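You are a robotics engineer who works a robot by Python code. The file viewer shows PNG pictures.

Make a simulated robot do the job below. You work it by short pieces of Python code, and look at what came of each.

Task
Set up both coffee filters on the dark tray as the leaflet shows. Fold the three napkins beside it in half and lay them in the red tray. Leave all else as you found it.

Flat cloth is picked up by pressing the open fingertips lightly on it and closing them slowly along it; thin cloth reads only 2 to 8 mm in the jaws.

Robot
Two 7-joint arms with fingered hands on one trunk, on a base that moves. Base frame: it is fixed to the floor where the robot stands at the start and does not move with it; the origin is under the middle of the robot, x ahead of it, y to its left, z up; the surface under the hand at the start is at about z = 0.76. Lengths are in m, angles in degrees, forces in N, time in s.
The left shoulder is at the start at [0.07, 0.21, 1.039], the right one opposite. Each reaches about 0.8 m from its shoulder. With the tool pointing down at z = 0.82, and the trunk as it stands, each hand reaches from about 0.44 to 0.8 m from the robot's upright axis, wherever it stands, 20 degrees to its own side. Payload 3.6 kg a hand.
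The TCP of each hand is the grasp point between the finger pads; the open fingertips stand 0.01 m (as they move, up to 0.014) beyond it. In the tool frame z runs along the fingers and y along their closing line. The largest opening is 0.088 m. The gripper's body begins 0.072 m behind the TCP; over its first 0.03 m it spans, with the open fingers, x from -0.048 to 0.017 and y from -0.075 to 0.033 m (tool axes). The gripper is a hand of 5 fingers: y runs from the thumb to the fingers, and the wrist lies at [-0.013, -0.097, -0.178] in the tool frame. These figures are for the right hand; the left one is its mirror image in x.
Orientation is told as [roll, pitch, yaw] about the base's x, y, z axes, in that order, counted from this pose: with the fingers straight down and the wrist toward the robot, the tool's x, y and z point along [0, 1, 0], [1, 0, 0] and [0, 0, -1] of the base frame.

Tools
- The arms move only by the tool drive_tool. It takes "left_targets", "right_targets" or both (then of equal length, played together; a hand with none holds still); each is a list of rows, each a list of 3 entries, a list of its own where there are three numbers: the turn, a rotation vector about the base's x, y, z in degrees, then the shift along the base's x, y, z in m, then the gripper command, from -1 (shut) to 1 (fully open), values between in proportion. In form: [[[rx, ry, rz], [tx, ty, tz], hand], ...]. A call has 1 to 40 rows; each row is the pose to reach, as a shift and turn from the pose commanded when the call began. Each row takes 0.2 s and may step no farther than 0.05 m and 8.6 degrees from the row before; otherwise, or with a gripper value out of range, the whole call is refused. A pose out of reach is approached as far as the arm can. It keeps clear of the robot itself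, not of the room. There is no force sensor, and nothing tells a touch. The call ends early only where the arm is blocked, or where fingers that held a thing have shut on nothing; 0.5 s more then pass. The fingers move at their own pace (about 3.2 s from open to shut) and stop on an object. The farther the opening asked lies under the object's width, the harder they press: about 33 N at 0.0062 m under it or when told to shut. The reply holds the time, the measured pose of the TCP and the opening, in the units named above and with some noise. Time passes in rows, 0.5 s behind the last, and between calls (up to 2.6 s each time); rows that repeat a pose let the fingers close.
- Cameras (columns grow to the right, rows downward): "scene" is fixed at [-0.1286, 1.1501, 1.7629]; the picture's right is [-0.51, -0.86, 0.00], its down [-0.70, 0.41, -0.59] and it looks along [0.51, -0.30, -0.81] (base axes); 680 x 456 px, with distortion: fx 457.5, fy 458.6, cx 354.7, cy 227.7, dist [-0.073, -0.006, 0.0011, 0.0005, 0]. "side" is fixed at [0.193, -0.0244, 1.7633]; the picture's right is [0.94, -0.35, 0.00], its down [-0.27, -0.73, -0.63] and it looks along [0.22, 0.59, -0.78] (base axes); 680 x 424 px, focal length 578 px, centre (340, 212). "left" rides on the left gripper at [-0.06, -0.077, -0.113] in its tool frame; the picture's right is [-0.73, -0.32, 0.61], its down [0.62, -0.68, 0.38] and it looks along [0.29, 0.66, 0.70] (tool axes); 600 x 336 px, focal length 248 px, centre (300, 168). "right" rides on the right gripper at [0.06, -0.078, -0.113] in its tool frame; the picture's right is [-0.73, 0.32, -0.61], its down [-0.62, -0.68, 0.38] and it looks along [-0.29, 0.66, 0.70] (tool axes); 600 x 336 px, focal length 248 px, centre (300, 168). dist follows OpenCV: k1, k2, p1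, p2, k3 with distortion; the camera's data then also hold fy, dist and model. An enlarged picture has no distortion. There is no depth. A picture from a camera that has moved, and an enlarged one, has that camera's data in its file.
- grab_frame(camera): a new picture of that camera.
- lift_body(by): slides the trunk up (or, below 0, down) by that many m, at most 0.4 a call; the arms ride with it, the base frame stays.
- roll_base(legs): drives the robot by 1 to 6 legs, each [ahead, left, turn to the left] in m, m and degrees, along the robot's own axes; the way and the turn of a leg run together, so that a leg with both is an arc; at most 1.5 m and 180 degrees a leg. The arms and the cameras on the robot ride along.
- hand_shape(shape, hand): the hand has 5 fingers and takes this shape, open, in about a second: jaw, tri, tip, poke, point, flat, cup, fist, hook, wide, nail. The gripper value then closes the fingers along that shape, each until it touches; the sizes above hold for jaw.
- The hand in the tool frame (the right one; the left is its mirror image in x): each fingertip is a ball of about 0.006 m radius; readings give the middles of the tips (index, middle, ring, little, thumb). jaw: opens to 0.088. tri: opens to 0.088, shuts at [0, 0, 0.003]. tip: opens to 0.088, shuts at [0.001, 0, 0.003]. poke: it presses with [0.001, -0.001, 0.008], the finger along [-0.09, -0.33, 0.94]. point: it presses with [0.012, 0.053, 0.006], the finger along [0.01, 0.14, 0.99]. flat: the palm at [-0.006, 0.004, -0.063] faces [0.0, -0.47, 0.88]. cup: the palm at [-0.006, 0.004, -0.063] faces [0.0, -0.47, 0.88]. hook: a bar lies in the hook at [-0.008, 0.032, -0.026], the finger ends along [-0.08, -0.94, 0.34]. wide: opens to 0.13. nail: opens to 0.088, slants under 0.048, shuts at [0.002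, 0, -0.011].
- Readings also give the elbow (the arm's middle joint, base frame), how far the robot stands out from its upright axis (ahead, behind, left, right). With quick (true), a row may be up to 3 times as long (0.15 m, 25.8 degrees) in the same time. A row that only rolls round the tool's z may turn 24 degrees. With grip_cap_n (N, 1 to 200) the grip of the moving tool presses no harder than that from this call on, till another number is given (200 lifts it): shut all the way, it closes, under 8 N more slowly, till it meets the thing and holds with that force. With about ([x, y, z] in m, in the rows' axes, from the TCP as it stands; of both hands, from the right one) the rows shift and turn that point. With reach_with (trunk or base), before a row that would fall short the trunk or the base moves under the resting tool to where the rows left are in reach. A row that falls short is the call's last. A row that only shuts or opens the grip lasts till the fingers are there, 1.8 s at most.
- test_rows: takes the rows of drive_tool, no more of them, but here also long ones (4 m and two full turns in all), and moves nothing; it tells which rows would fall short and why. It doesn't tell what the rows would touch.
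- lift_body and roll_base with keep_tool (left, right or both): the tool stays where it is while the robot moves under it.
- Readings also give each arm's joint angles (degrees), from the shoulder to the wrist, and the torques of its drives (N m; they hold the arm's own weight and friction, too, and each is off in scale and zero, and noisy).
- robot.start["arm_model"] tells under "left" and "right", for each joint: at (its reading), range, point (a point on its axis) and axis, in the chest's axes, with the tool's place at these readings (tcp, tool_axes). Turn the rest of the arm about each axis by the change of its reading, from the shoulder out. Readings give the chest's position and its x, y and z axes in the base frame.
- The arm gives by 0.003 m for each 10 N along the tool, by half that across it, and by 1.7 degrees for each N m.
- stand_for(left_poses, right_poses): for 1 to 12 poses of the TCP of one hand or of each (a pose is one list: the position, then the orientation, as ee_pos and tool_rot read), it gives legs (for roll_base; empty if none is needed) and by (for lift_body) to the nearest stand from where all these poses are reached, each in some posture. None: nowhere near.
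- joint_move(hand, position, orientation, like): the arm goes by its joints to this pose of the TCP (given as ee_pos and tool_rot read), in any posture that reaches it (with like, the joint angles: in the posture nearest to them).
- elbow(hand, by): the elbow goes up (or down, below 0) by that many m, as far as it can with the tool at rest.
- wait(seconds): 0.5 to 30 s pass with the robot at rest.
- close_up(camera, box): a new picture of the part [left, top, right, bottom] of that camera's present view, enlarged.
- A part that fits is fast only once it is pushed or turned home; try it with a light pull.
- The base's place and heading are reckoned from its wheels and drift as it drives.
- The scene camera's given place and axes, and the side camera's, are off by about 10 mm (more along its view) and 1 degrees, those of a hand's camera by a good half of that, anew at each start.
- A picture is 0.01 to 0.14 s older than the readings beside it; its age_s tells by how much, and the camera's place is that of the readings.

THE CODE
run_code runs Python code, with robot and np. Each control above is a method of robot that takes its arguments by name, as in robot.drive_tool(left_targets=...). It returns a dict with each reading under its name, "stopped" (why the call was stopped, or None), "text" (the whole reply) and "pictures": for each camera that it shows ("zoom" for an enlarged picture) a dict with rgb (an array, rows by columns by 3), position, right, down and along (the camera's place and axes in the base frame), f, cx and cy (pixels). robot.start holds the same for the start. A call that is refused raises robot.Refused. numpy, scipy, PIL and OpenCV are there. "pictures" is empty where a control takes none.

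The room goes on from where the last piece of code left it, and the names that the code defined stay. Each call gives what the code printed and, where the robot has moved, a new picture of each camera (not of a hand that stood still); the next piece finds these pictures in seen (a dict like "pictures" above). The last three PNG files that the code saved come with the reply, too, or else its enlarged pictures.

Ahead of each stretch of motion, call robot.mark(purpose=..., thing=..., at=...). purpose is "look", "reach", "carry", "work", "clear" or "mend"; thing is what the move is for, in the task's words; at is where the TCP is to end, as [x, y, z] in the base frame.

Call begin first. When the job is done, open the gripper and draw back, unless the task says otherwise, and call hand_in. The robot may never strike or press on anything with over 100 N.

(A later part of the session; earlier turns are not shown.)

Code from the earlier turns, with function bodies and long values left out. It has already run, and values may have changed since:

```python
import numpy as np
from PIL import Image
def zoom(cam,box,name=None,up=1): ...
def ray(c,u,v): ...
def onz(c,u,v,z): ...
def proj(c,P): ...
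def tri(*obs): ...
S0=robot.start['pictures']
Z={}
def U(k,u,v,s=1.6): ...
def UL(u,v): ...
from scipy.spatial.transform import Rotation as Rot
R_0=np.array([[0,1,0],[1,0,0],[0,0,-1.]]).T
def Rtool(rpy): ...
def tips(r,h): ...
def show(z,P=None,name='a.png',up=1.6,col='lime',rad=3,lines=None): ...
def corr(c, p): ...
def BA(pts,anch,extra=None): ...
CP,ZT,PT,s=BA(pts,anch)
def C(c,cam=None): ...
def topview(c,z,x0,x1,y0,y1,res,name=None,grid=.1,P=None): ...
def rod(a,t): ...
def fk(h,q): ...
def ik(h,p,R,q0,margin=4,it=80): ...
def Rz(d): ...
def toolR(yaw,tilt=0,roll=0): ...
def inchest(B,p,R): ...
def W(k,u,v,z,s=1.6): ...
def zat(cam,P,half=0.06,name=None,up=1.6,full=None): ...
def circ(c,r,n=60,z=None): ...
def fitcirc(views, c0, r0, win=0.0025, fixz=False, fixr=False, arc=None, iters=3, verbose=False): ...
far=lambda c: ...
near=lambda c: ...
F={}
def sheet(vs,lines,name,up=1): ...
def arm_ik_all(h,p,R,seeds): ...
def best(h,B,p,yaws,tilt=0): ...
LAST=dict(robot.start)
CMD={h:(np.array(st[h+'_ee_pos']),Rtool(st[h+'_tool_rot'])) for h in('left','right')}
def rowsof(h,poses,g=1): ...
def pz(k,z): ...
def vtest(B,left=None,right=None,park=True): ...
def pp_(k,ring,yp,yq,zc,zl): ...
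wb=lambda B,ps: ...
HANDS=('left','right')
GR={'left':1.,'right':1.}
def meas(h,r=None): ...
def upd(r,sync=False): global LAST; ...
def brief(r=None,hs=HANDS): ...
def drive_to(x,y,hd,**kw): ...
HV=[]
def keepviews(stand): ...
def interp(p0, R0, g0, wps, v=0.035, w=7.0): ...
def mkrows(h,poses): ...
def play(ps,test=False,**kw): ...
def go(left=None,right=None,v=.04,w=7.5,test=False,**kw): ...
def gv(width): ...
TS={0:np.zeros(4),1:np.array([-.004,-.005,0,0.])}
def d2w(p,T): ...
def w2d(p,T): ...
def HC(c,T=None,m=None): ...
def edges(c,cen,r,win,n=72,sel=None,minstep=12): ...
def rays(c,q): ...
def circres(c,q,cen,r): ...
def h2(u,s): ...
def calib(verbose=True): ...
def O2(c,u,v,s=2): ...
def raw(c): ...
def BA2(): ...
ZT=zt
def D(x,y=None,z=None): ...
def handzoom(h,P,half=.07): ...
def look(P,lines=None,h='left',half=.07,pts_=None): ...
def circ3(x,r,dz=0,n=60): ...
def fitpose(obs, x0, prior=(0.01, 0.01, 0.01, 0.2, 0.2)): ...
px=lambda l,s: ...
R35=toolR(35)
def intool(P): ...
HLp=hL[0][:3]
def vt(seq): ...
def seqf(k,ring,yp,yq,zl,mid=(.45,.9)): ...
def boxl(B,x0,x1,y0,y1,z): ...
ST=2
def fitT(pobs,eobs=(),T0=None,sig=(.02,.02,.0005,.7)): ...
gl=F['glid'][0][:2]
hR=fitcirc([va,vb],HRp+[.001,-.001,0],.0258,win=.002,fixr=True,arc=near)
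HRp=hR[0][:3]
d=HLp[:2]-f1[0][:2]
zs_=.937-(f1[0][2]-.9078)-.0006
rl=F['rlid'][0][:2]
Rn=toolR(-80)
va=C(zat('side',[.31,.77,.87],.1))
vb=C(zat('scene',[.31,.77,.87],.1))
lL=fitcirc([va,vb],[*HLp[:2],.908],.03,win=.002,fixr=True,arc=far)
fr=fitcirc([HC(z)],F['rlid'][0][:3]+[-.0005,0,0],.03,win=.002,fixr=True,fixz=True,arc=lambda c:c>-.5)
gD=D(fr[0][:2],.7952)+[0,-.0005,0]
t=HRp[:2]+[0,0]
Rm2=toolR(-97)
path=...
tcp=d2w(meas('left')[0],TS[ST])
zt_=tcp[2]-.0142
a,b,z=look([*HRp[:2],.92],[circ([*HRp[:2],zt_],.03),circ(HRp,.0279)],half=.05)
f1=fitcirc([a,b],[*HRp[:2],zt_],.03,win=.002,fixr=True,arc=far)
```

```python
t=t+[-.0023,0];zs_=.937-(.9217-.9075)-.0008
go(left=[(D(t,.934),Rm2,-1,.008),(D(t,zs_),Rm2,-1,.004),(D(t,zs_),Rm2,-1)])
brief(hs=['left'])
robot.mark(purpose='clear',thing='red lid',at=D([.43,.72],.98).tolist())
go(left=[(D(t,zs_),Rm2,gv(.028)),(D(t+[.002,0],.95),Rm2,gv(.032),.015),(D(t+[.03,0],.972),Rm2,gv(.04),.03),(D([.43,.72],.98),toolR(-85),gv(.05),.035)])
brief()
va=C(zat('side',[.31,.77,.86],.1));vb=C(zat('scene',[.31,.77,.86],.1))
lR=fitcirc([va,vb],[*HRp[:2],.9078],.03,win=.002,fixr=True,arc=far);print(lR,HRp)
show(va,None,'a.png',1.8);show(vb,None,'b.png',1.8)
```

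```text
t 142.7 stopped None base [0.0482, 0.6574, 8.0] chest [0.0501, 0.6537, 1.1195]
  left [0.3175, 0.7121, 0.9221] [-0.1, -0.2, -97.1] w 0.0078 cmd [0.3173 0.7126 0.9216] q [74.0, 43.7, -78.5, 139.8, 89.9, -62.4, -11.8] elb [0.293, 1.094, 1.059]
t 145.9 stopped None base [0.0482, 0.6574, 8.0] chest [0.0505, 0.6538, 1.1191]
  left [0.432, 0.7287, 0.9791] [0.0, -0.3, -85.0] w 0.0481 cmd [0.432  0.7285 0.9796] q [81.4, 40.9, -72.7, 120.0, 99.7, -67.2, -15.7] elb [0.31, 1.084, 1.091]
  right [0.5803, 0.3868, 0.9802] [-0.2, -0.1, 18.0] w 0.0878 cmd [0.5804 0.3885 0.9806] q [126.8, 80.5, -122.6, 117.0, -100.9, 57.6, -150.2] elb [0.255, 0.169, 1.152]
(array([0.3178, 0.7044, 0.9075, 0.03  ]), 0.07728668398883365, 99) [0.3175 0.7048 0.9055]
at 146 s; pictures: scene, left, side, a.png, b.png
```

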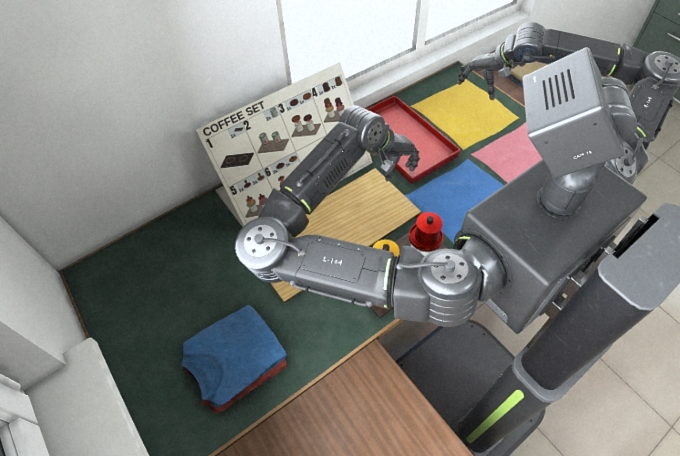

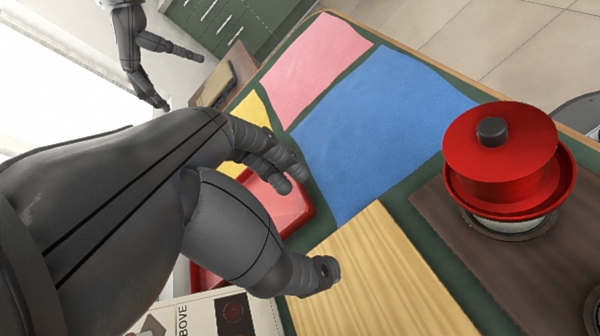

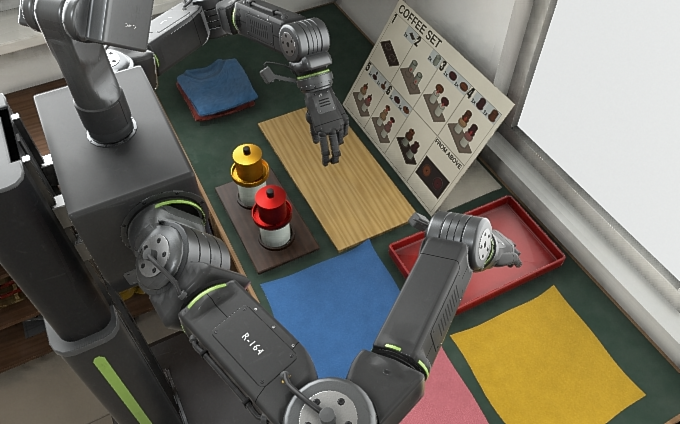

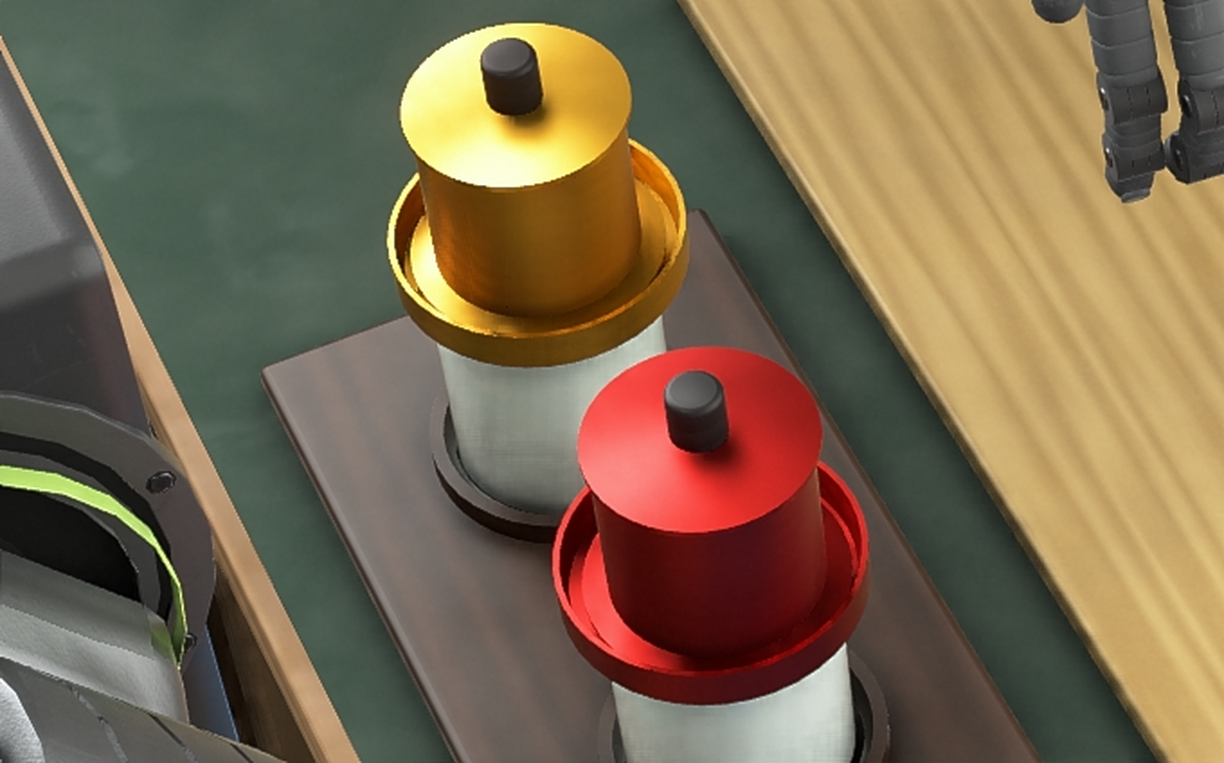

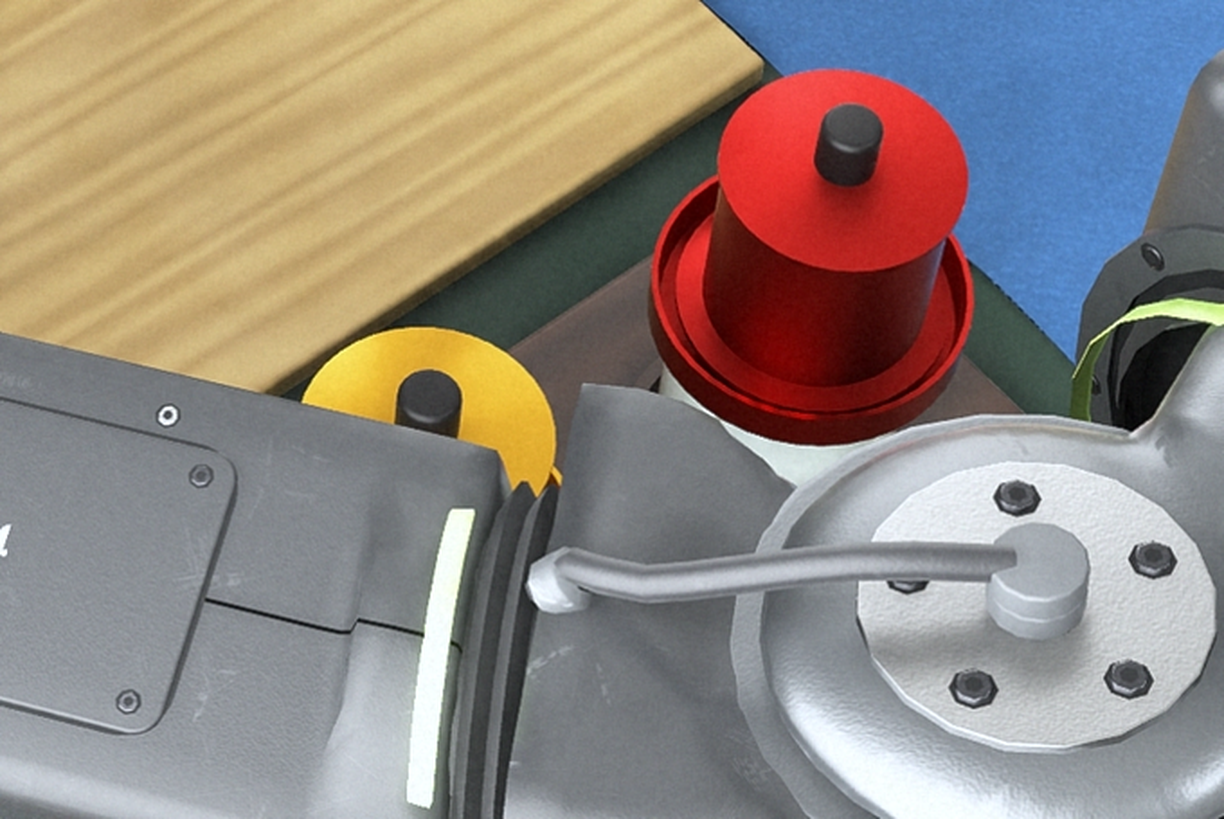

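```python
Bc=LAST['robot x, y, heading'];cs=C(S0['scene'])
def onplane_chest(c,u,v,axis,val):
    o,d=ray(c,u,v);o=Rz(Bc[2]).T@(w2d(o,TS[ST])-[Bc[0],Bc[1],0]);d=Rz(Bc[2]).T@d
    return o+d*(val-o[axis])/d[axis]
print('torso corner',onplane_chest(cs,517,333,1,.14),onplane_chest(cs,543,288,1,.14))
cd=C(S0['side']);print('torso right',onplane_chest(cd,112,290,1,-.14),onplane_chest(cd,70,215,1,-.14),onplane_chest(cd,193,172,1,-.14))
sc4=C(Z['sc4']);sd4=C(Z['sd4'])
PT['p_mm']=onz(sc4,*px([(911,380)],1.6)[0],ZT+.001)
NAP={}
for n,k in(('blue','b'),('pink','p'),('yellow','y')):
    Q=np.array([PT[k+s][:2] for s in('_mm','_mp','_pp','_pm')]);NAP[n]=Q
    u=(Q[2]+Q[3]-Q[0]-Q[1])/2;v=(Q[1]+Q[2]-Q[0]-Q[3])/2
    print(n,Q.mean(0),np.linalg.norm(u),np.linalg.norm(v),np.degrees(np.arctan2(u[1],u[0])),np.degrees(np.arctan2(v[1],v[0]))-90)
zt1=C(zat('side',[.69,.52,.775],.15,None));
topview(sd4,ZT+.001,.2,.9,.05,.7,.0007,'a.png',grid=.05)
topview(sc4,ZT+.001,.2,.9,.05,.7,.0007,'b.png',grid=.05)
topview(sd4,ZT+.029,.48,.9,.35,.7,.0004,'c.png',grid=.05)
```

```text
torso corner [-0.0423  0.14    1.052 ] [-0.0342  0.14    1.1981]
torso right [-0.0292 -0.14    1.0273] [-0.0271 -0.14    1.2028] [ 0.1312 -0.14    1.2003]
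blue [0.3921 0.4993] 0.2474134212647737 0.2491873222423613 6.056472586847259 6.082339663615713
pink [0.427  0.2322] 0.24958146044658458 0.25118765453049186 6.085025785995442 5.674263613571341
yellow [0.6998 0.2669] 0.24859549260725727 0.25147406809311473 6.34504398353597 5.657674663030832
at 146 s; pictures: a.png, b.png, c.png
```

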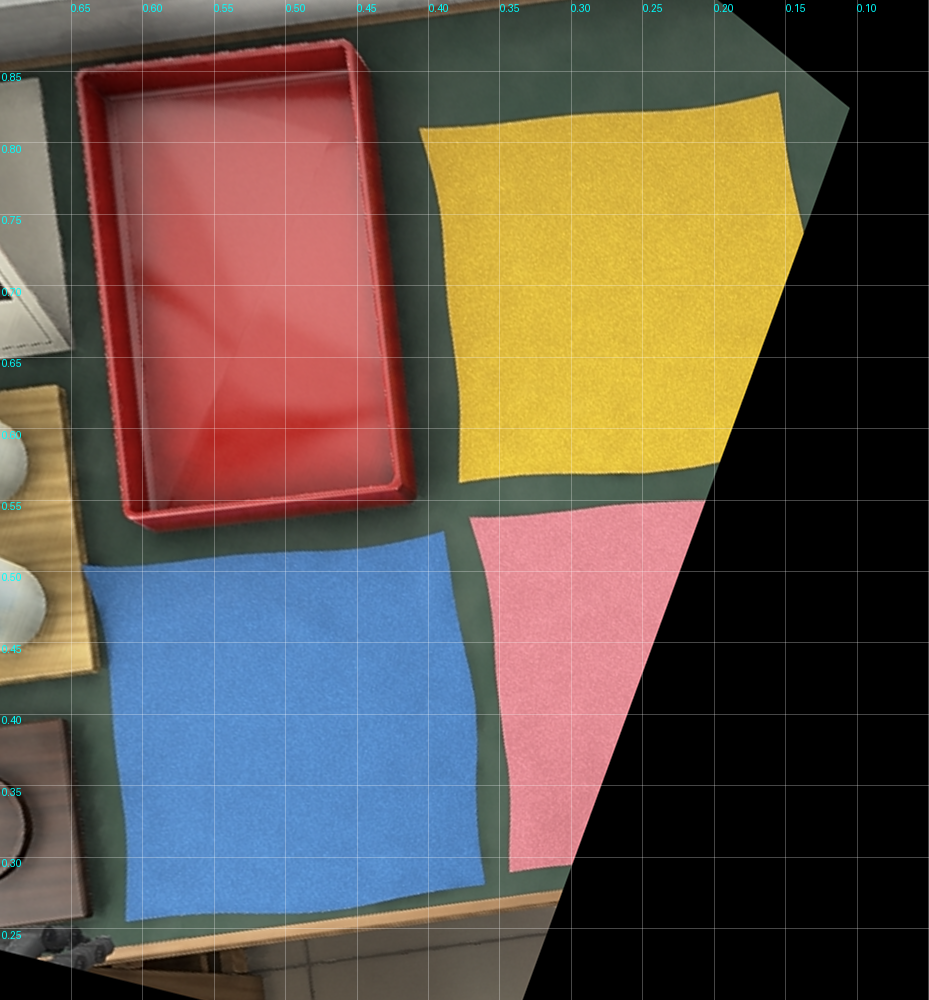

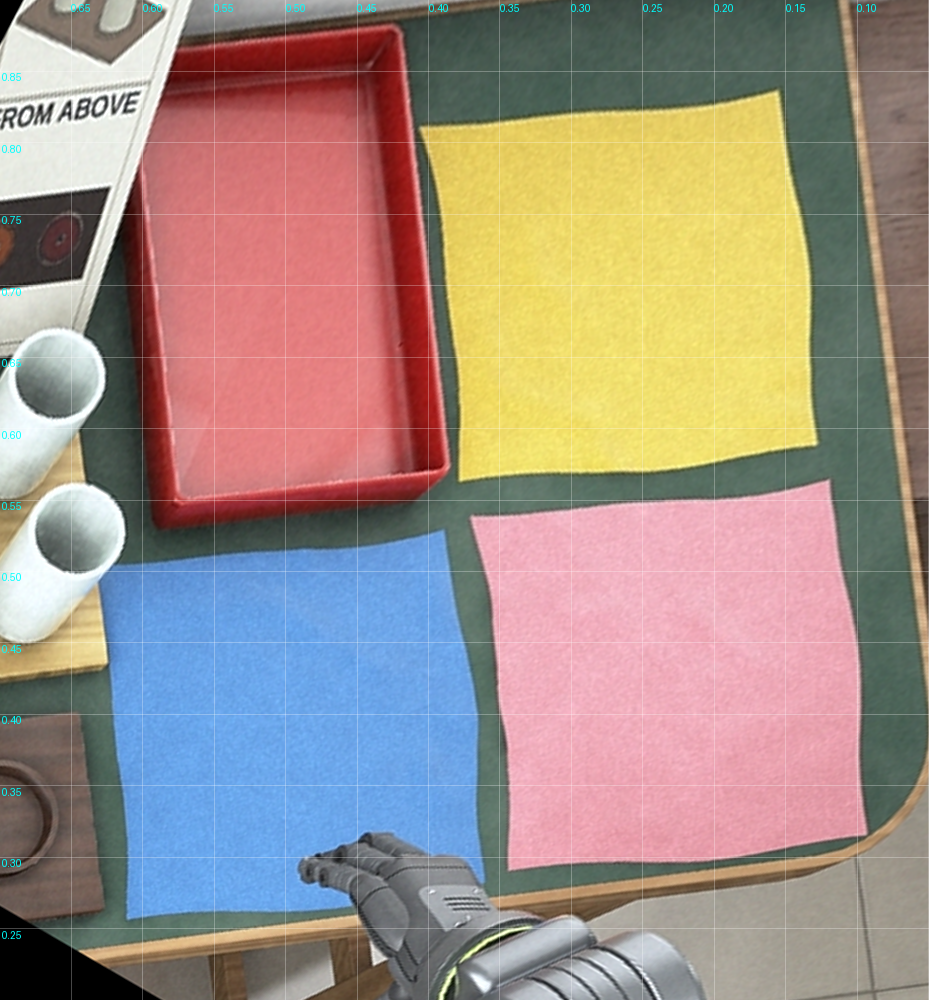

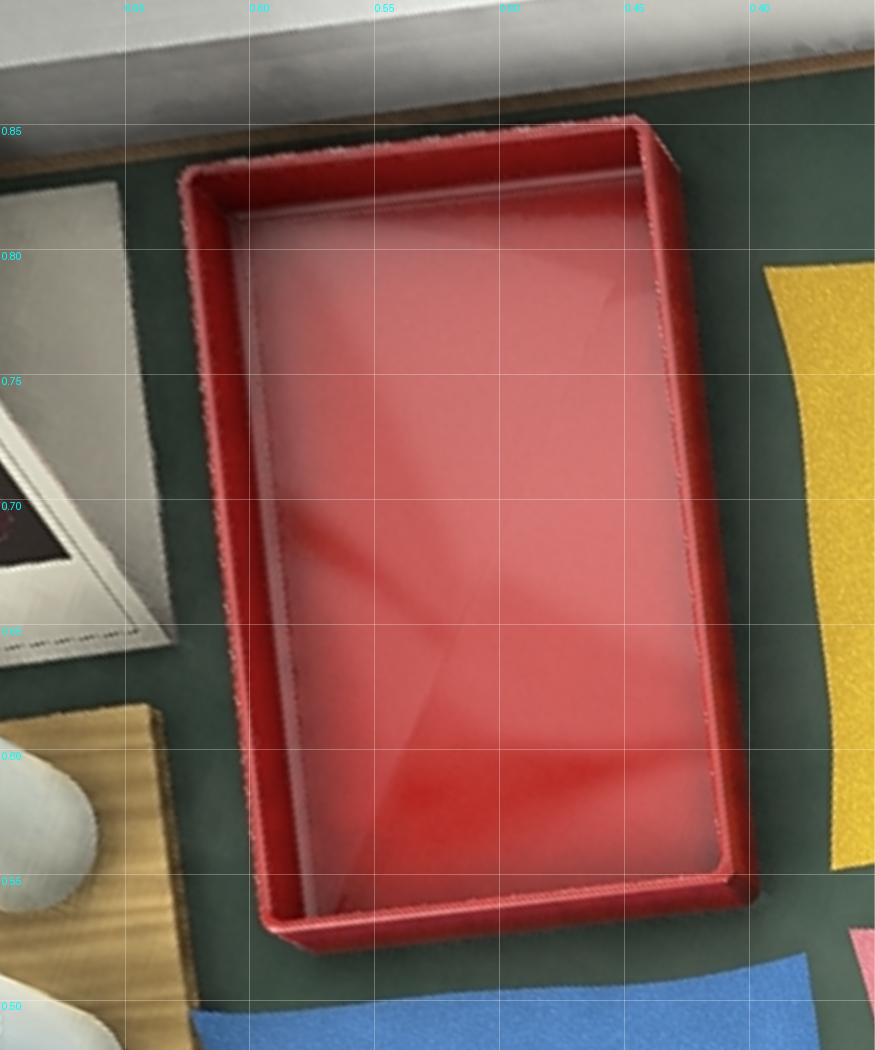

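```python
UA=6.1;uu=np.array([np.cos(np.radians(UA)),np.sin(np.radians(UA)),0]);vv=np.array([-uu[1],uu[0],0])
TC=np.array([.690,.5175,0]);NC={n:np.array([*NAP[n].mean(0),0]) for n in NAP}
OL,OR=-.096,.089
def pair(c,z,dv=0,tilt=0,ol=None,orr=None):
    # tilt>0: fingertips lean toward -v
    Rt=rod(uu,np.radians(-tilt));c=np.array([c[0],c[1],z])+vv*dv
    return (c+uu*(OL if ol is None else ol),Rt@toolR(UA-90)),(c+uu*(OR if orr is None else orr),Rt@toolR(UA+90))
print(pair(TC,.8,0,20)[0][1][:,2])
def vt2(seq):
    cp=np.array(LAST['chest position']);hd=LAST['robot x, y, heading'][2]
    ps={'left':[],'right':[]}
    for B,pr in seq:
        for h,(p,R) in zip(HANDS,pr):
            pp,RR=inchest(B,p,R);ps[h].append((Rz(hd)@pp+cp,Rz(hd)@RR))
    try: r=robot.test_rows(left_targets=rowsof('left',ps['left']),right_targets=rowsof('right',ps['right']))
    except robot.Refused as e: return 'REFUSED '+str(e)
    return ' | '.join(l.split('; with reach')[0][:190] for l in r['text'].split('\n') if 'fingertips' not in l)
def pickseq(B,n): return [(B,pair(NC[n],z)) for z in(.86,.77,.93)]
def layseq(B): return [(B,pair(TC,.92,-.13)),(B,pair(TC,.86,-.06)),(B,pair(TC,.785,.04,15)),(B,pair(TC,.88,.05))]
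def here():
    B=(*LAST['chest position'][:2],LAST['robot x, y, heading'][2],LAST['chest position'][2]);return B
for BP in[(-.05,.10,25,1.12),(-.1,.1,25,1.12),(-.08,.08,30,1.12),(-.1,.15,15,1.12)]:
    print('pink',BP,vt2(pickseq(BP,'pink')))
BP=(-.08,.08,30,1.12)
for BT in[(.13,.36,30,1.12),(.15,.38,25,1.12),(.15,.36,30,1.12),(.16,.38,30,1.16),(.13,.36,30,1.06),(.17,.40,20,1.12)]:
    s0=pickseq(BP,'pink')[2:]
    print(BT,'lay',vt2(s0+layseq(BT)))
    print(BT,'yel',vt2(s0+layseq(BT)[:1]+pickseq(BT,'yellow')))
    print(BT,'blu',vt2(s0+layseq(BT)[:1]+pickseq(BT,'blue')))
```

```text
[ 0.0363 -0.3401 -0.9397]
pink (-0.05, 0.1, 25, 1.12) right hand would fall short: row 1, 2, 3 (row 1: joint 7 at its end (1 is at the shoulder); short by 0.15 m and 35.0 degrees; another posture of the arm reaches the last pose
pink (-0.1, 0.1, 25, 1.12) right hand would fall short: row 1, 2, 3 (row 1: joint 7 at its end (1 is at the shoulder); short by 0.168 m and 39.0 degrees; another posture of the arm reaches the last pose
pink (-0.08, 0.08, 30, 1.12) right hand would fall short: row 1, 2, 3 (row 1: joint 7 at its end (1 is at the shoulder); short by 0.137 m and 33.0 degrees; another posture of the arm reaches the last pose
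pink (-0.1, 0.15, 15, 1.12) right hand would fall short: row 1, 2, 3 (row 1: joint 7 at its end (1 is at the shoulder); short by 0.204 m and 46.0 degrees; another posture of the arm reaches the last pose
(0.13, 0.36, 30, 1.12) lay right hand would fall short: row 1, 2, 3, 4, 5 (row 1: joint 7 at its end (1 is at the shoulder); short by 0.131 m and 34.0 degrees; another posture of the arm reaches the last pose
(0.13, 0.36, 30, 1.12) yel left hand would fall short: row 3, 4, 5 (row 3: the arm would meet the other arm; short by 0.059 m and 0.0 degrees; no clear posture reaches the last pose from here; it does with the base 0. | right hand would fall short: row 1, 2, 3, 4, 5 (row 1: joint 7 at its end (1 is at the shoulder); short by 0.131 m and 34.0 degrees; another posture of the arm reaches the last pose
(0.13, 0.36, 30, 1.12) blu left hand would fall short: row 3, 5 (row 3: joint 4 at its end (1 is at the shoulder); short by 0.013 m and 0.0 degrees; the last pose is in reach with the trunk moved by 0.1 m | right hand would fall short: row 1, 2, 3 (row 1: joint 7 at its end (1 is at the shoulder); short by 0.131 m and 34.0 degrees; another posture of the arm reaches the last pose
(0.15, 0.38, 25, 1.12) lay right hand would fall short: row 1, 2, 3, 4, 5 (row 1: joint 7 at its end (1 is at the shoulder); short by 0.131 m and 34.0 degrees; another posture of the arm reaches the last pose
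(0.15, 0.38, 25, 1.12) yel left hand would fall short: row 4, 5 (row 4: the arm would meet the robot's body; short by 0.045 m and 0.0 degrees; another posture of the arm reaches the last pose | right hand would fall short: row 1, 2, 3, 4, 5 (row 1: joint 7 at its end (1 is at the shoulder); short by 0.131 m and 34.0 degrees; another posture of the arm reaches the last pose
(0.15, 0.38, 25, 1.12) blu left hand would fall short: row 3, 4, 5 (row 3: joint 4 at its end (1 is at the shoulder); short by 0.056 m and 0.0 degrees; the last pose is in reach with the trunk moved by 0.15 m | right hand would fall short: row 1, 2, 3 (row 1: joint 7 at its end (1 is at the shoulder); short by 0.131 m and 34.0 degrees; another posture of the arm reaches the last pose
(0.15, 0.36, 30, 1.12) lay right hand would fall short: row 1, 2, 3, 4, 5 (row 1: joint 7 at its end (1 is at the shoulder); short by 0.131 m and 34.0 degrees; another posture of the arm reaches the last pose
(0.15, 0.36, 30, 1.12) yel left hand would fall short: row 3, 4, 5 (row 3: the arm would meet the other arm; short by 0.032 m and 0.0 degrees; no clear posture reaches the last pose from here; it does with the base -0 | right hand would fall short: row 1, 2, 3, 4, 5 (row 1: joint 7 at its end (1 is at the shoulder); short by 0.131 m and 34.0 degrees; another posture of the arm reaches the last pose
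(0.15, 0.36, 30, 1.12) blu left hand would fall short: row 3, 4, 5 (row 3: joint 4 at its end (1 is at the shoulder); short by 0.037 m and 0.0 degrees; the last pose is in reach with the trunk moved by 0.15 m | right hand would fall short: row 1, 2, 3 (row 1: joint 7 at its end (1 is at the shoulder); short by 0.131 m and 34.0 degrees; another posture of the arm reaches the last pose
(0.16, 0.38, 30, 1.16) lay right hand would fall short: row 1, 2, 3, 4, 5 (row 1: joint 7 at its end (1 is at the shoulder); short by 0.131 m and 34.0 degrees; another posture of the arm reaches the last pose
(0.16, 0.38, 30, 1.16) yel left hand would fall short: row 3, 4, 5 (row 3: joint 2 at its end (1 is at the shoulder); short by 0.032 m and 0.0 degrees; no clear posture reaches the last pose from here; it does with th | right hand would fall short: row 1, 2, 3, 4, 5 (row 1: joint 7 at its end (1 is at the shoulder); short by 0.131 m and 34.0 degrees; another posture of the arm reaches the last pose
(0.16, 0.38, 30, 1.16) blu left hand would fall short: row 3, 5 (row 3: joint 4 at its end (1 is at the shoulder); short by 0.025 m and 0.0 degrees; the last pose is in reach with the trunk moved by 0.1 m | right hand would fall short: row 1, 2, 3 (row 1: joint 7 at its end (1 is at the shoulder); short by 0.131 m and 34.0 degrees; another posture of the arm reaches the last pose
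(0.13, 0.36, 30, 1.06) lay right hand would fall short: row 1, 2, 3, 4, 5 (row 1: joint 7 at its end (1 is at the shoulder); short by 0.131 m and 34.0 degrees; another posture of the arm reaches the last pose
(0.13, 0.36, 30, 1.06) yel left hand would fall short: row 3, 4, 5 (row 3: the arm would meet the other arm; short by 0.075 m and 0.0 degrees; no clear posture reaches the last pose from here; it does with the base 0. | right hand would fall short: row 1, 2, 3, 4, 5 (row 1: joint 7 at its end (1 is at the shoulder); short by 0.131 m and 34.0 degrees; another posture of the arm reaches the last pose
(0.13, 0.36, 30, 1.06) blu left hand would fall short: row 3, 4, 5 (row 3: joint 4 at its end (1 is at the shoulder); short by 0.028 m and 0.0 degrees; the last pose is in reach with the trunk moved by -0.1 m | right hand would fall short: row 1, 2, 3 (row 1: joint 7 at its end (1 is at the shoulder); short by 0.131 m and 34.0 degrees; another posture of the arm reaches the last pose
(0.17, 0.4, 20, 1.12) lay right hand would fall short: row 1, 2, 3, 4, 5 (row 1: joint 7 at its end (1 is at the shoulder); short by 0.131 m and 34.0 degrees; another posture of the arm reaches the last pose
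(0.17, 0.4, 20, 1.12) yel left hand would fall short: row 5 (row 5: the arm would meet the other arm; short by 0.03 m and 0.0 degrees; another posture of the arm reaches the last pose | right hand would fall short: row 1, 2, 3, 4, 5 (row 1: joint 7 at its end (1 is at the shoulder); short by 0.131 m and 34.0 degrees; another posture of the arm reaches the last pose
(0.17, 0.4, 20, 1.12) blu left hand would fall short: row 3, 4, 5 (row 3: joint 4 at its end (1 is at the shoulder); short by 0.093 m and 0.0 degrees; the last pose is in reach with the trunk moved by 0.2 m | right hand would fall short: row 1, 2, 3 (row 1: joint 7 at its end (1 is at the shoulder); short by 0.131 m and 34.0 degrees; another posture of the arm reaches the last pose
at 146 s; pictures: scene, side
```

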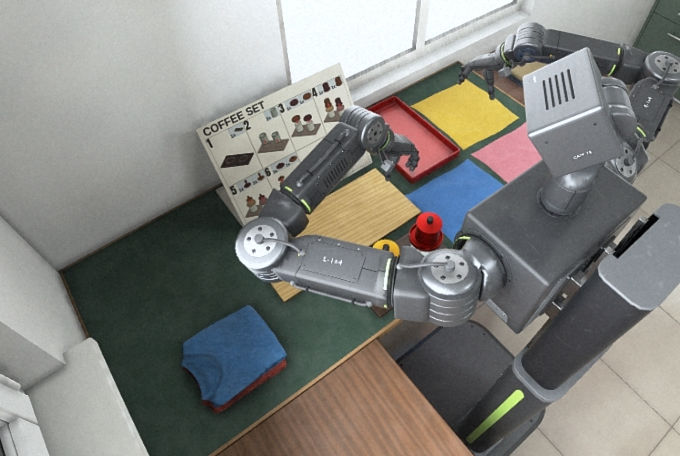

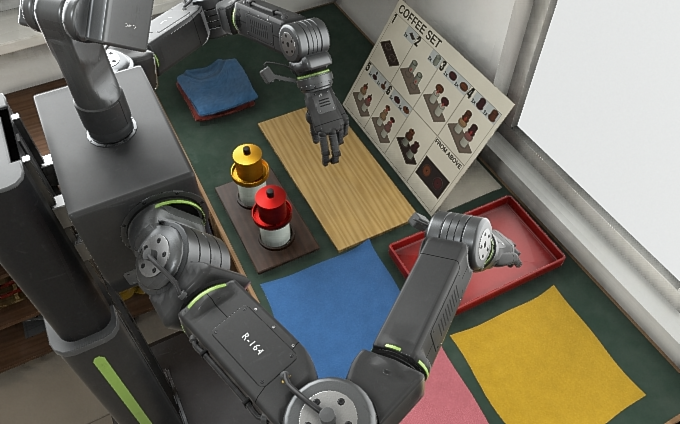

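```python
BP=(-.10,.17,25,1.12)
for n,B,c in(('pink',BP,NC['pink']),('tray',(.15,.38,25,1.12),TC+vv*.04),('yel',(.15,.38,25,1.12),NC['yellow']),('blue',(.15,.38,25,1.12),NC['blue'])):
    for zz in(.77,.92):
        out=[]
        for h,(p,R) in zip(HANDS,pair(c,zz)):
            q,e=ik(h,*inchest(B,p,R),[75,50,-78,90,85,-60,-10]);out.append((np.round(q),round(e,4)))
        print(n,zz,out)
robot.mark(purpose='reach',thing='pink napkin',at=pair(NC['pink'],.77)[0][0].tolist())
r=drive_to(*BP[:3]);print(r['stopped']);brief()
ST=3;TS[3]=TS[2].copy()
```

```text
pink 0.77 [(array([ 64.,   8., -87.,  80.,  90., -56., -45.]), np.float64(0.0001)), (array([ 63.,  40., -75.,  66., 104., -56., -59.]), np.float64(0.0001))]
pink 0.92 [(array([ 78.,   9., -79.,  90.,  97., -67., -33.]), np.float64(0.0001)), (array([ 77.,  45., -72.,  76., 104., -69., -45.]), np.float64(0.0))]
tray 0.77 [(array([ 64.,  20., -83.,  78.,  98., -62., -60.]), np.float64(0.0001)), (array([ 67.,  16., -74.,  39., 102., -58., -61.]), np.float64(0.0001))]
tray 0.92 [(array([ 77.,  22., -76.,  88., 105., -72., -48.]), np.float64(0.0002)), (array([ 80.,  24., -73.,  55., 101., -68., -45.]), np.float64(0.0002))]
yel 0.77 [(array([ 62., -19., -90.,  59.,  84., -50., -38.]), np.float64(0.0147)), (array([ 58.,  58., -71.,  64., 116., -64., -80.]), np.float64(0.0002))]
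yel 0.92 [(array([ 86., -19., -90.,  66., 103., -55., -29.]), np.float64(0.0069)), (array([ 73.,  64., -69.,  75., 115., -77., -65.]), np.float64(0.0001))]
blue 0.77 [(array([ 49.,  47., -97., 140.,  57., -53., -18.]), np.float64(0.0108)), (array([ 57.,  43., -90., 125.,  48., -49.,  15.]), np.float64(0.0))]
blue 0.92 [(array([ 65.,  36., -74., 140.,  96., -72., -13.]), np.float64(0.0586)), (array([ 75.,  45., -80., 135.,  70., -62.,  20.]), np.float64(0.0))]
None
t 149.0 stopped None base [-0.1, 0.1584, 25.9] chest [-0.0943, 0.1624, 1.1191]
  left [0.2458, 0.3518, 0.9788] [0.1, -0.4, -67.0] w 0.0481 cmd [0.2458 0.3518 0.9788] q [81.4, 41.0, -72.7, 120.0, 99.6, -67.1, -15.8] elb [0.019, 0.651, 1.09]
  right [0.4923, 0.0724, 0.9802] [-0.2, 0.0, 36.0] w 0.0878 cmd [0.4923 0.0724 0.9802] q [126.8, 80.3, -122.6, 117.0, -100.9, 57.6, -150.1] elb [0.251, -0.236, 1.152]
at 149 s; pictures: scene, right, left, side
```

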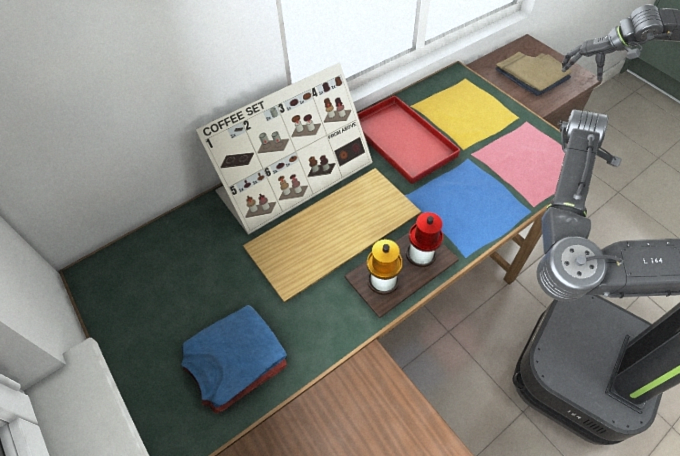

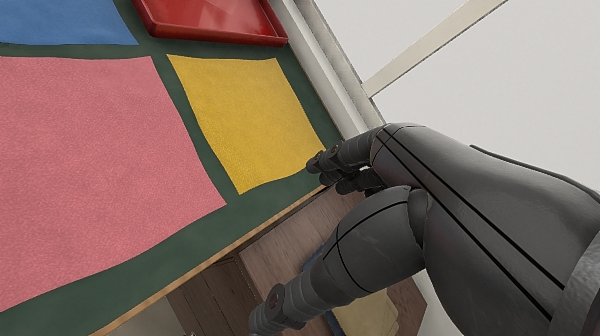

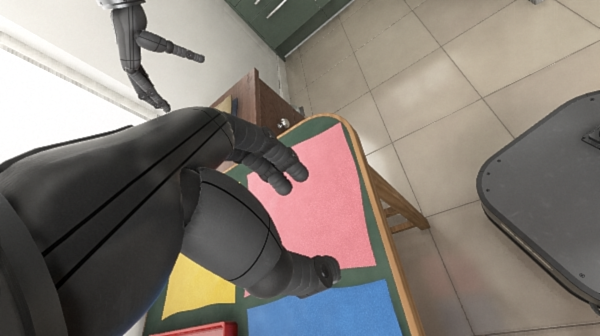

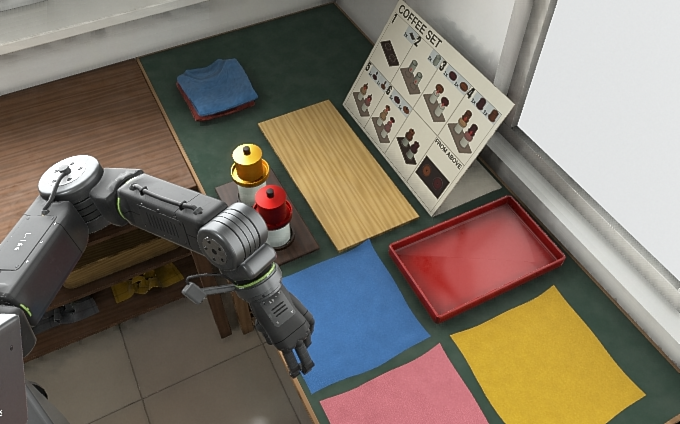

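```python
keepviews(3);lv,rv=HV[-2:]
P3=[(rv,166,54,PT['y_mp'],1.),(rv,275,58,PT['y_pp'],1.),(rv,240,194,PT['y_mm'],1.),(rv,151,56,PT['p_pp'],1.),(rv,227,205,PT['p_pm'],1.),(rv,140,44,PT['b_pm'],1.),
 (lv,341,123,PT['p_mm'],1.),(lv,377,265,PT['p_mp'],1.),(lv,385,279,PT['b_mm'],1.),(lv,235,302,PT['y_mp'],1.)]
TS[3],e=fitT(P3);print(TS[3],e)
def DP(pr): return (w2d(pr[0],TS[ST]),Rz(-TS[ST][3])@pr[1])
def rpy(R): return Rot.from_matrix(R@R_0.T).as_euler('xyz',degrees=True).tolist()
pl,pr=[DP(x) for x in pair(NC['pink'],.89)]
robot.mark(purpose='reach',thing='pink napkin',at=DP(pair(NC['pink'],.77)[1])[0].tolist())
r=upd(robot.joint_move(hand='right',position=pr[0].tolist(),orientation=rpy(pr[1]),like=[75,45,-72,75,104,-67,-47]))
CMD['right']=pr;print(r['stopped']);brief()
```

```text
[ 0.0009 -0.006   0.0004 -0.6519] [ 0.1349  0.1153 -0.1596 -0.4231 -0.223   0.2998  0.4496 -0.022  -0.8552  0.346  -0.7988  0.4127 -0.7916 -0.5975 -1.6591  1.1532 -0.8305  0.2217 -1.7096
 -0.2584 -1.0207  0.3615 -0.4624  0.1111]
None
t 152.7 stopped None base [-0.1, 0.1585, 25.9] chest [-0.0938, 0.162, 1.1191]
  left [0.2454, 0.3505, 0.9793] [0.1, -0.3, -67.0] w 0.0481 cmd [0.2458 0.3518 0.9788] q [81.5, 41.0, -72.7, 120.2, 99.5, -67.1, -15.5] elb [0.019, 0.651, 1.091]
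  right [0.5205, 0.2493, 0.8893] [0.2, 0.0, 96.8] w 0.0878 cmd [0.5204 0.2489 0.8896] q [72.1, 43.3, -69.4, 75.0, 101.3, -67.3, -46.5] elb [0.351, -0.068, 1.055]
at 153 s; pictures: scene, right, side
```

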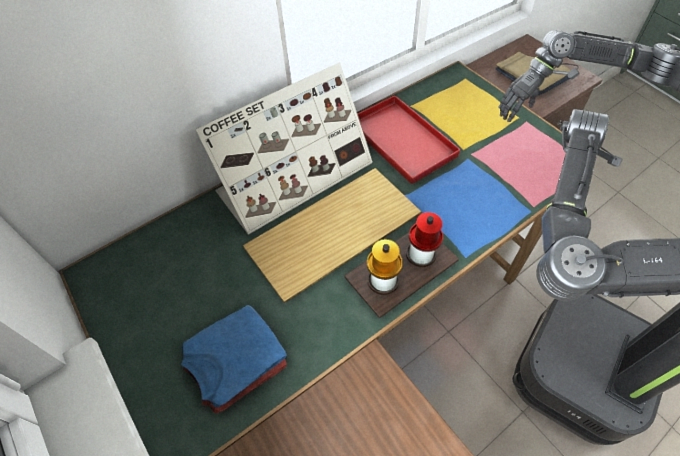

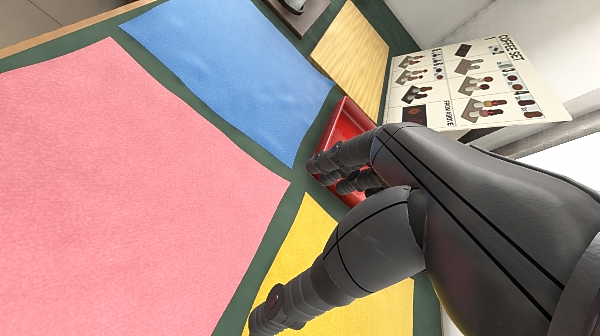

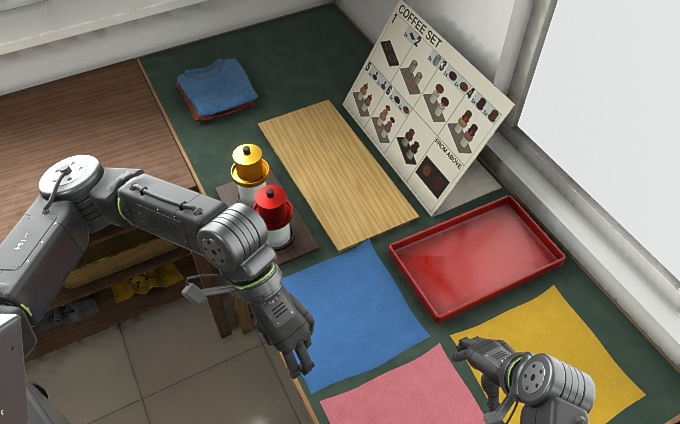

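```python
BP=here();print(BP)
print('pink',vt2(pickseq(BP,'pink')))
s0=pickseq(BP,'pink')[2:]
for BT in[(.15,.38,25,1.12),(.17,.38,18,1.12),(.16,.35,18,1.12),(.17,.36,12,1.10),(.14,.35,22,1.08),(.18,.37,15,1.12)]:
    print(BT,'lay',vt2(s0+layseq(BT)))
    print(BT,'yel',vt2(s0+layseq(BT)[:1]+pickseq(BT,'yellow')))
for BB in[(.05,.38,25,1.12),(0,.38,20,1.12),(-.05,.4,18,1.12)]:
    print(BB,'blu',vt2(s0+pickseq(BB,'blue')))
```

```text
(-0.0938, 0.162, 25.9, 1.1191)
pink every row is in reach
(0.15, 0.38, 25, 1.12) lay every row is in reach
(0.15, 0.38, 25, 1.12) yel left hand would fall short: row 4, 5 (row 4: the arm would meet the robot's body; short by 0.056 m and 0.0 degrees; another posture of the arm reaches the last pose
(0.17, 0.38, 18, 1.12) lay right hand would fall short: row 4 (row 4: the arm is stretched; short by 0.004 m and 0.0 degrees; another posture of the arm reaches the last pose
(0.17, 0.38, 18, 1.12) yel every row is in reach
(0.16, 0.35, 18, 1.12) lay right hand would fall short: row 4, 5 (row 4: the arm is stretched; short by 0.042 m and 5.0 degrees; another posture of the arm reaches the last pose
(0.16, 0.35, 18, 1.12) yel every row is in reach
(0.17, 0.36, 12, 1.1) lay right hand would fall short: row 4, 5 (row 4: the arm is stretched; short by 0.052 m and 6.0 degrees; no clear posture reaches the last pose from here; it does with the base 0.1 m ahead and 
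(0.17, 0.36, 12, 1.1) yel every row is in reach
(0.14, 0.35, 22, 1.08) lay right hand would fall short: row 4, 5 (row 4: the arm is stretched; short by 0.034 m and 4.0 degrees; another posture of the arm reaches the last pose
(0.14, 0.35, 22, 1.08) yel every row is in reach
(0.18, 0.37, 15, 1.12) lay right hand would fall short: row 4 (row 4: the arm is stretched; short by 0.017 m and 2.0 degrees; another posture of the arm reaches the last pose
(0.18, 0.37, 15, 1.12) yel every row is in reach
(0.05, 0.38, 25, 1.12) blu every row is in reach
(0, 0.38, 20, 1.12) blu every row is in reach
(-0.05, 0.4, 18, 1.12) blu every row is in reach
at 153 s; pictures: scene, side
```

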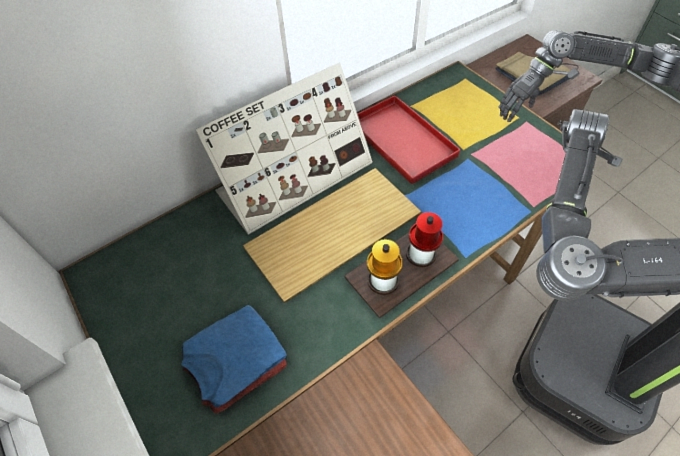

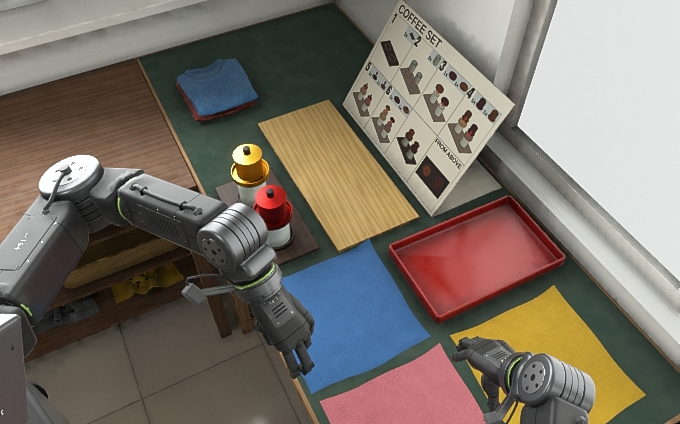

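```python
r=upd(robot.hand_shape(shape='jaw',hand='left'));GR['left']=1.
def go2(steps,**kw):
    # steps: (pair, grip, speed); both hands move in step
    ps={'left':[],'right':[]};cur={h:(CMD[h][0],CMD[h][1],GR[h]) for h in HANDS}
    for pr,g,v in steps:
        tg={h:DP(x) for h,x in zip(HANDS,pr)};gg=dict(zip(HANDS,g if isinstance(g,tuple) else (g,g)))
        n=1
        for h in HANDS:
            n=max(n,np.ceil(np.linalg.norm(tg[h][0]-cur[h][0])/v-1e-6),np.ceil(np.degrees(Rot.from_matrix(tg[h][1]@cur[h][1].T).magnitude())/7.-1e-6))
        n=int(n)
        for h in HANDS:
            p0,R0,g0=cur[h];rv_=Rot.from_matrix(tg[h][1]@R0.T).as_rotvec()
            ps[h]+=[(p0+(tg[h][0]-p0)*i/n,Rot.from_rotvec(rv_*i/n).as_matrix()@R0,g0+(gg[h]-g0)*i/n) for i in range(1,n+1)]
            cur[h]=(tg[h][0],tg[h][1],gg[h])
    return play(ps,**kw)
G0=gv(.05)
go2([(pair(NC['pink'],.85),G0,.035),(pair(NC['pink'],.80),G0,.025),(pair(NC['pink'],.785),G0,.012)])
brief();print(LAST['left_fingertips'],LAST['right_fingertips']);print(LAST['left_joint torques'],LAST['right_joint torques'])
def napl(n,z=None):
    Q=NAP[n];z=z or ZT+.001;Q3=np.c_[Q,np.full(4,z)]
    return [np.vstack([Q3,Q3[:1]]),np.array([(Q3[0]+Q3[1])/2,(Q3[2]+Q3[3])/2])]
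def full(h):
    c=dict(robot.grab_frame(camera=h)['pictures'][h]);c['cam']=h;c['stand']=ST;return c
def alltips(): return np.vstack([d2w(tips(LAST,h),TS[ST]) for h in HANDS])
def look2(P,lines=None,half=.17,tp=True):
    a=C(zat('side',P,half));b=C(zat('scene',P,half));l=HC(full('left'));r=HC(full('right'))
    T=alltips() if tp else None
    show(a,T,'a.png',1.6,lines=lines);show(b,T,'b.png',1.6,lines=lines)
    ims=[]
    for c in(l,r): show(c,None,'tmp.png',1.6);ims.append(Image.open('tmp.png').copy())
    im=Image.new('RGB',(ims[0].width,ims[0].height*2));im.paste(ims[0],(0,0));im.paste(ims[1],(0,ims[0].height));im.save('c.png')
    import os;os.remove('tmp.png')
    return a,b,l,r
a,b,l,r_=look2(NC['pink']+[0,0,.78],napl('pink'))
P4=[]
for c,k in((l,'p_mm'),(r_,'p_mp'),(r_,'p_pp'),(r_,'b_mm'),(l,'p_pm')): print(k,proj(c,PT[k])*1.6)
```

```text
t 157.0 stopped None base [-0.1, 0.1585, 25.9] chest [-0.0932, 0.1615, 1.1188]
  left [0.3361, 0.2265, 0.7848] [0.0, 0.2, -83.1] w 0.0504 cmd [0.3367 0.2272 0.7846] q [65.1, 8.8, -85.7, 82.5, 89.7, -58.0, -43.2] elb [0.118, 0.519, 0.991]
  right [0.5203, 0.2492, 0.7847] [0.1, 0.0, 96.8] w 0.05 cmd [0.5204 0.2489 0.7846] q [61.7, 39.2, -69.2, 67.4, 99.2, -59.5, -55.5] elb [0.339, -0.054, 1.007]
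[[-0.0061, 0.0314, 0.0033], [0.0091, 0.0308, 0.0041], [0.0224, 0.0319, -0.0002], [0.035, 0.0302, -0.0089], [-0.0003, -0.0322, 0.0032]] [[0.0048, 0.0297, 0.0049], [-0.0079, 0.0313, 0.0026], [-0.0232, 0.0322, -0.0005], [-0.0354, 0.034, -0.0105], [0.0001, -0.0319, 0.0025]]
[14.13, -1.26, 5.79, 2.29, 0.33, 0.42, -0.04] [15.36, 1.08, 6.85, 0.14, 0.26, 0.08, 0.08]
p_mm [[477.3167 157.9827]]
p_mp [[ 182.6942 -120.0381]]
p_pp [[557.2323 235.0343]]
b_mm [[ 201.8956 -133.2644]]
p_pm [[243.4189 383.3867]]
at 157 s; pictures: scene, right, left, side, a.png, b.png, c.png
```

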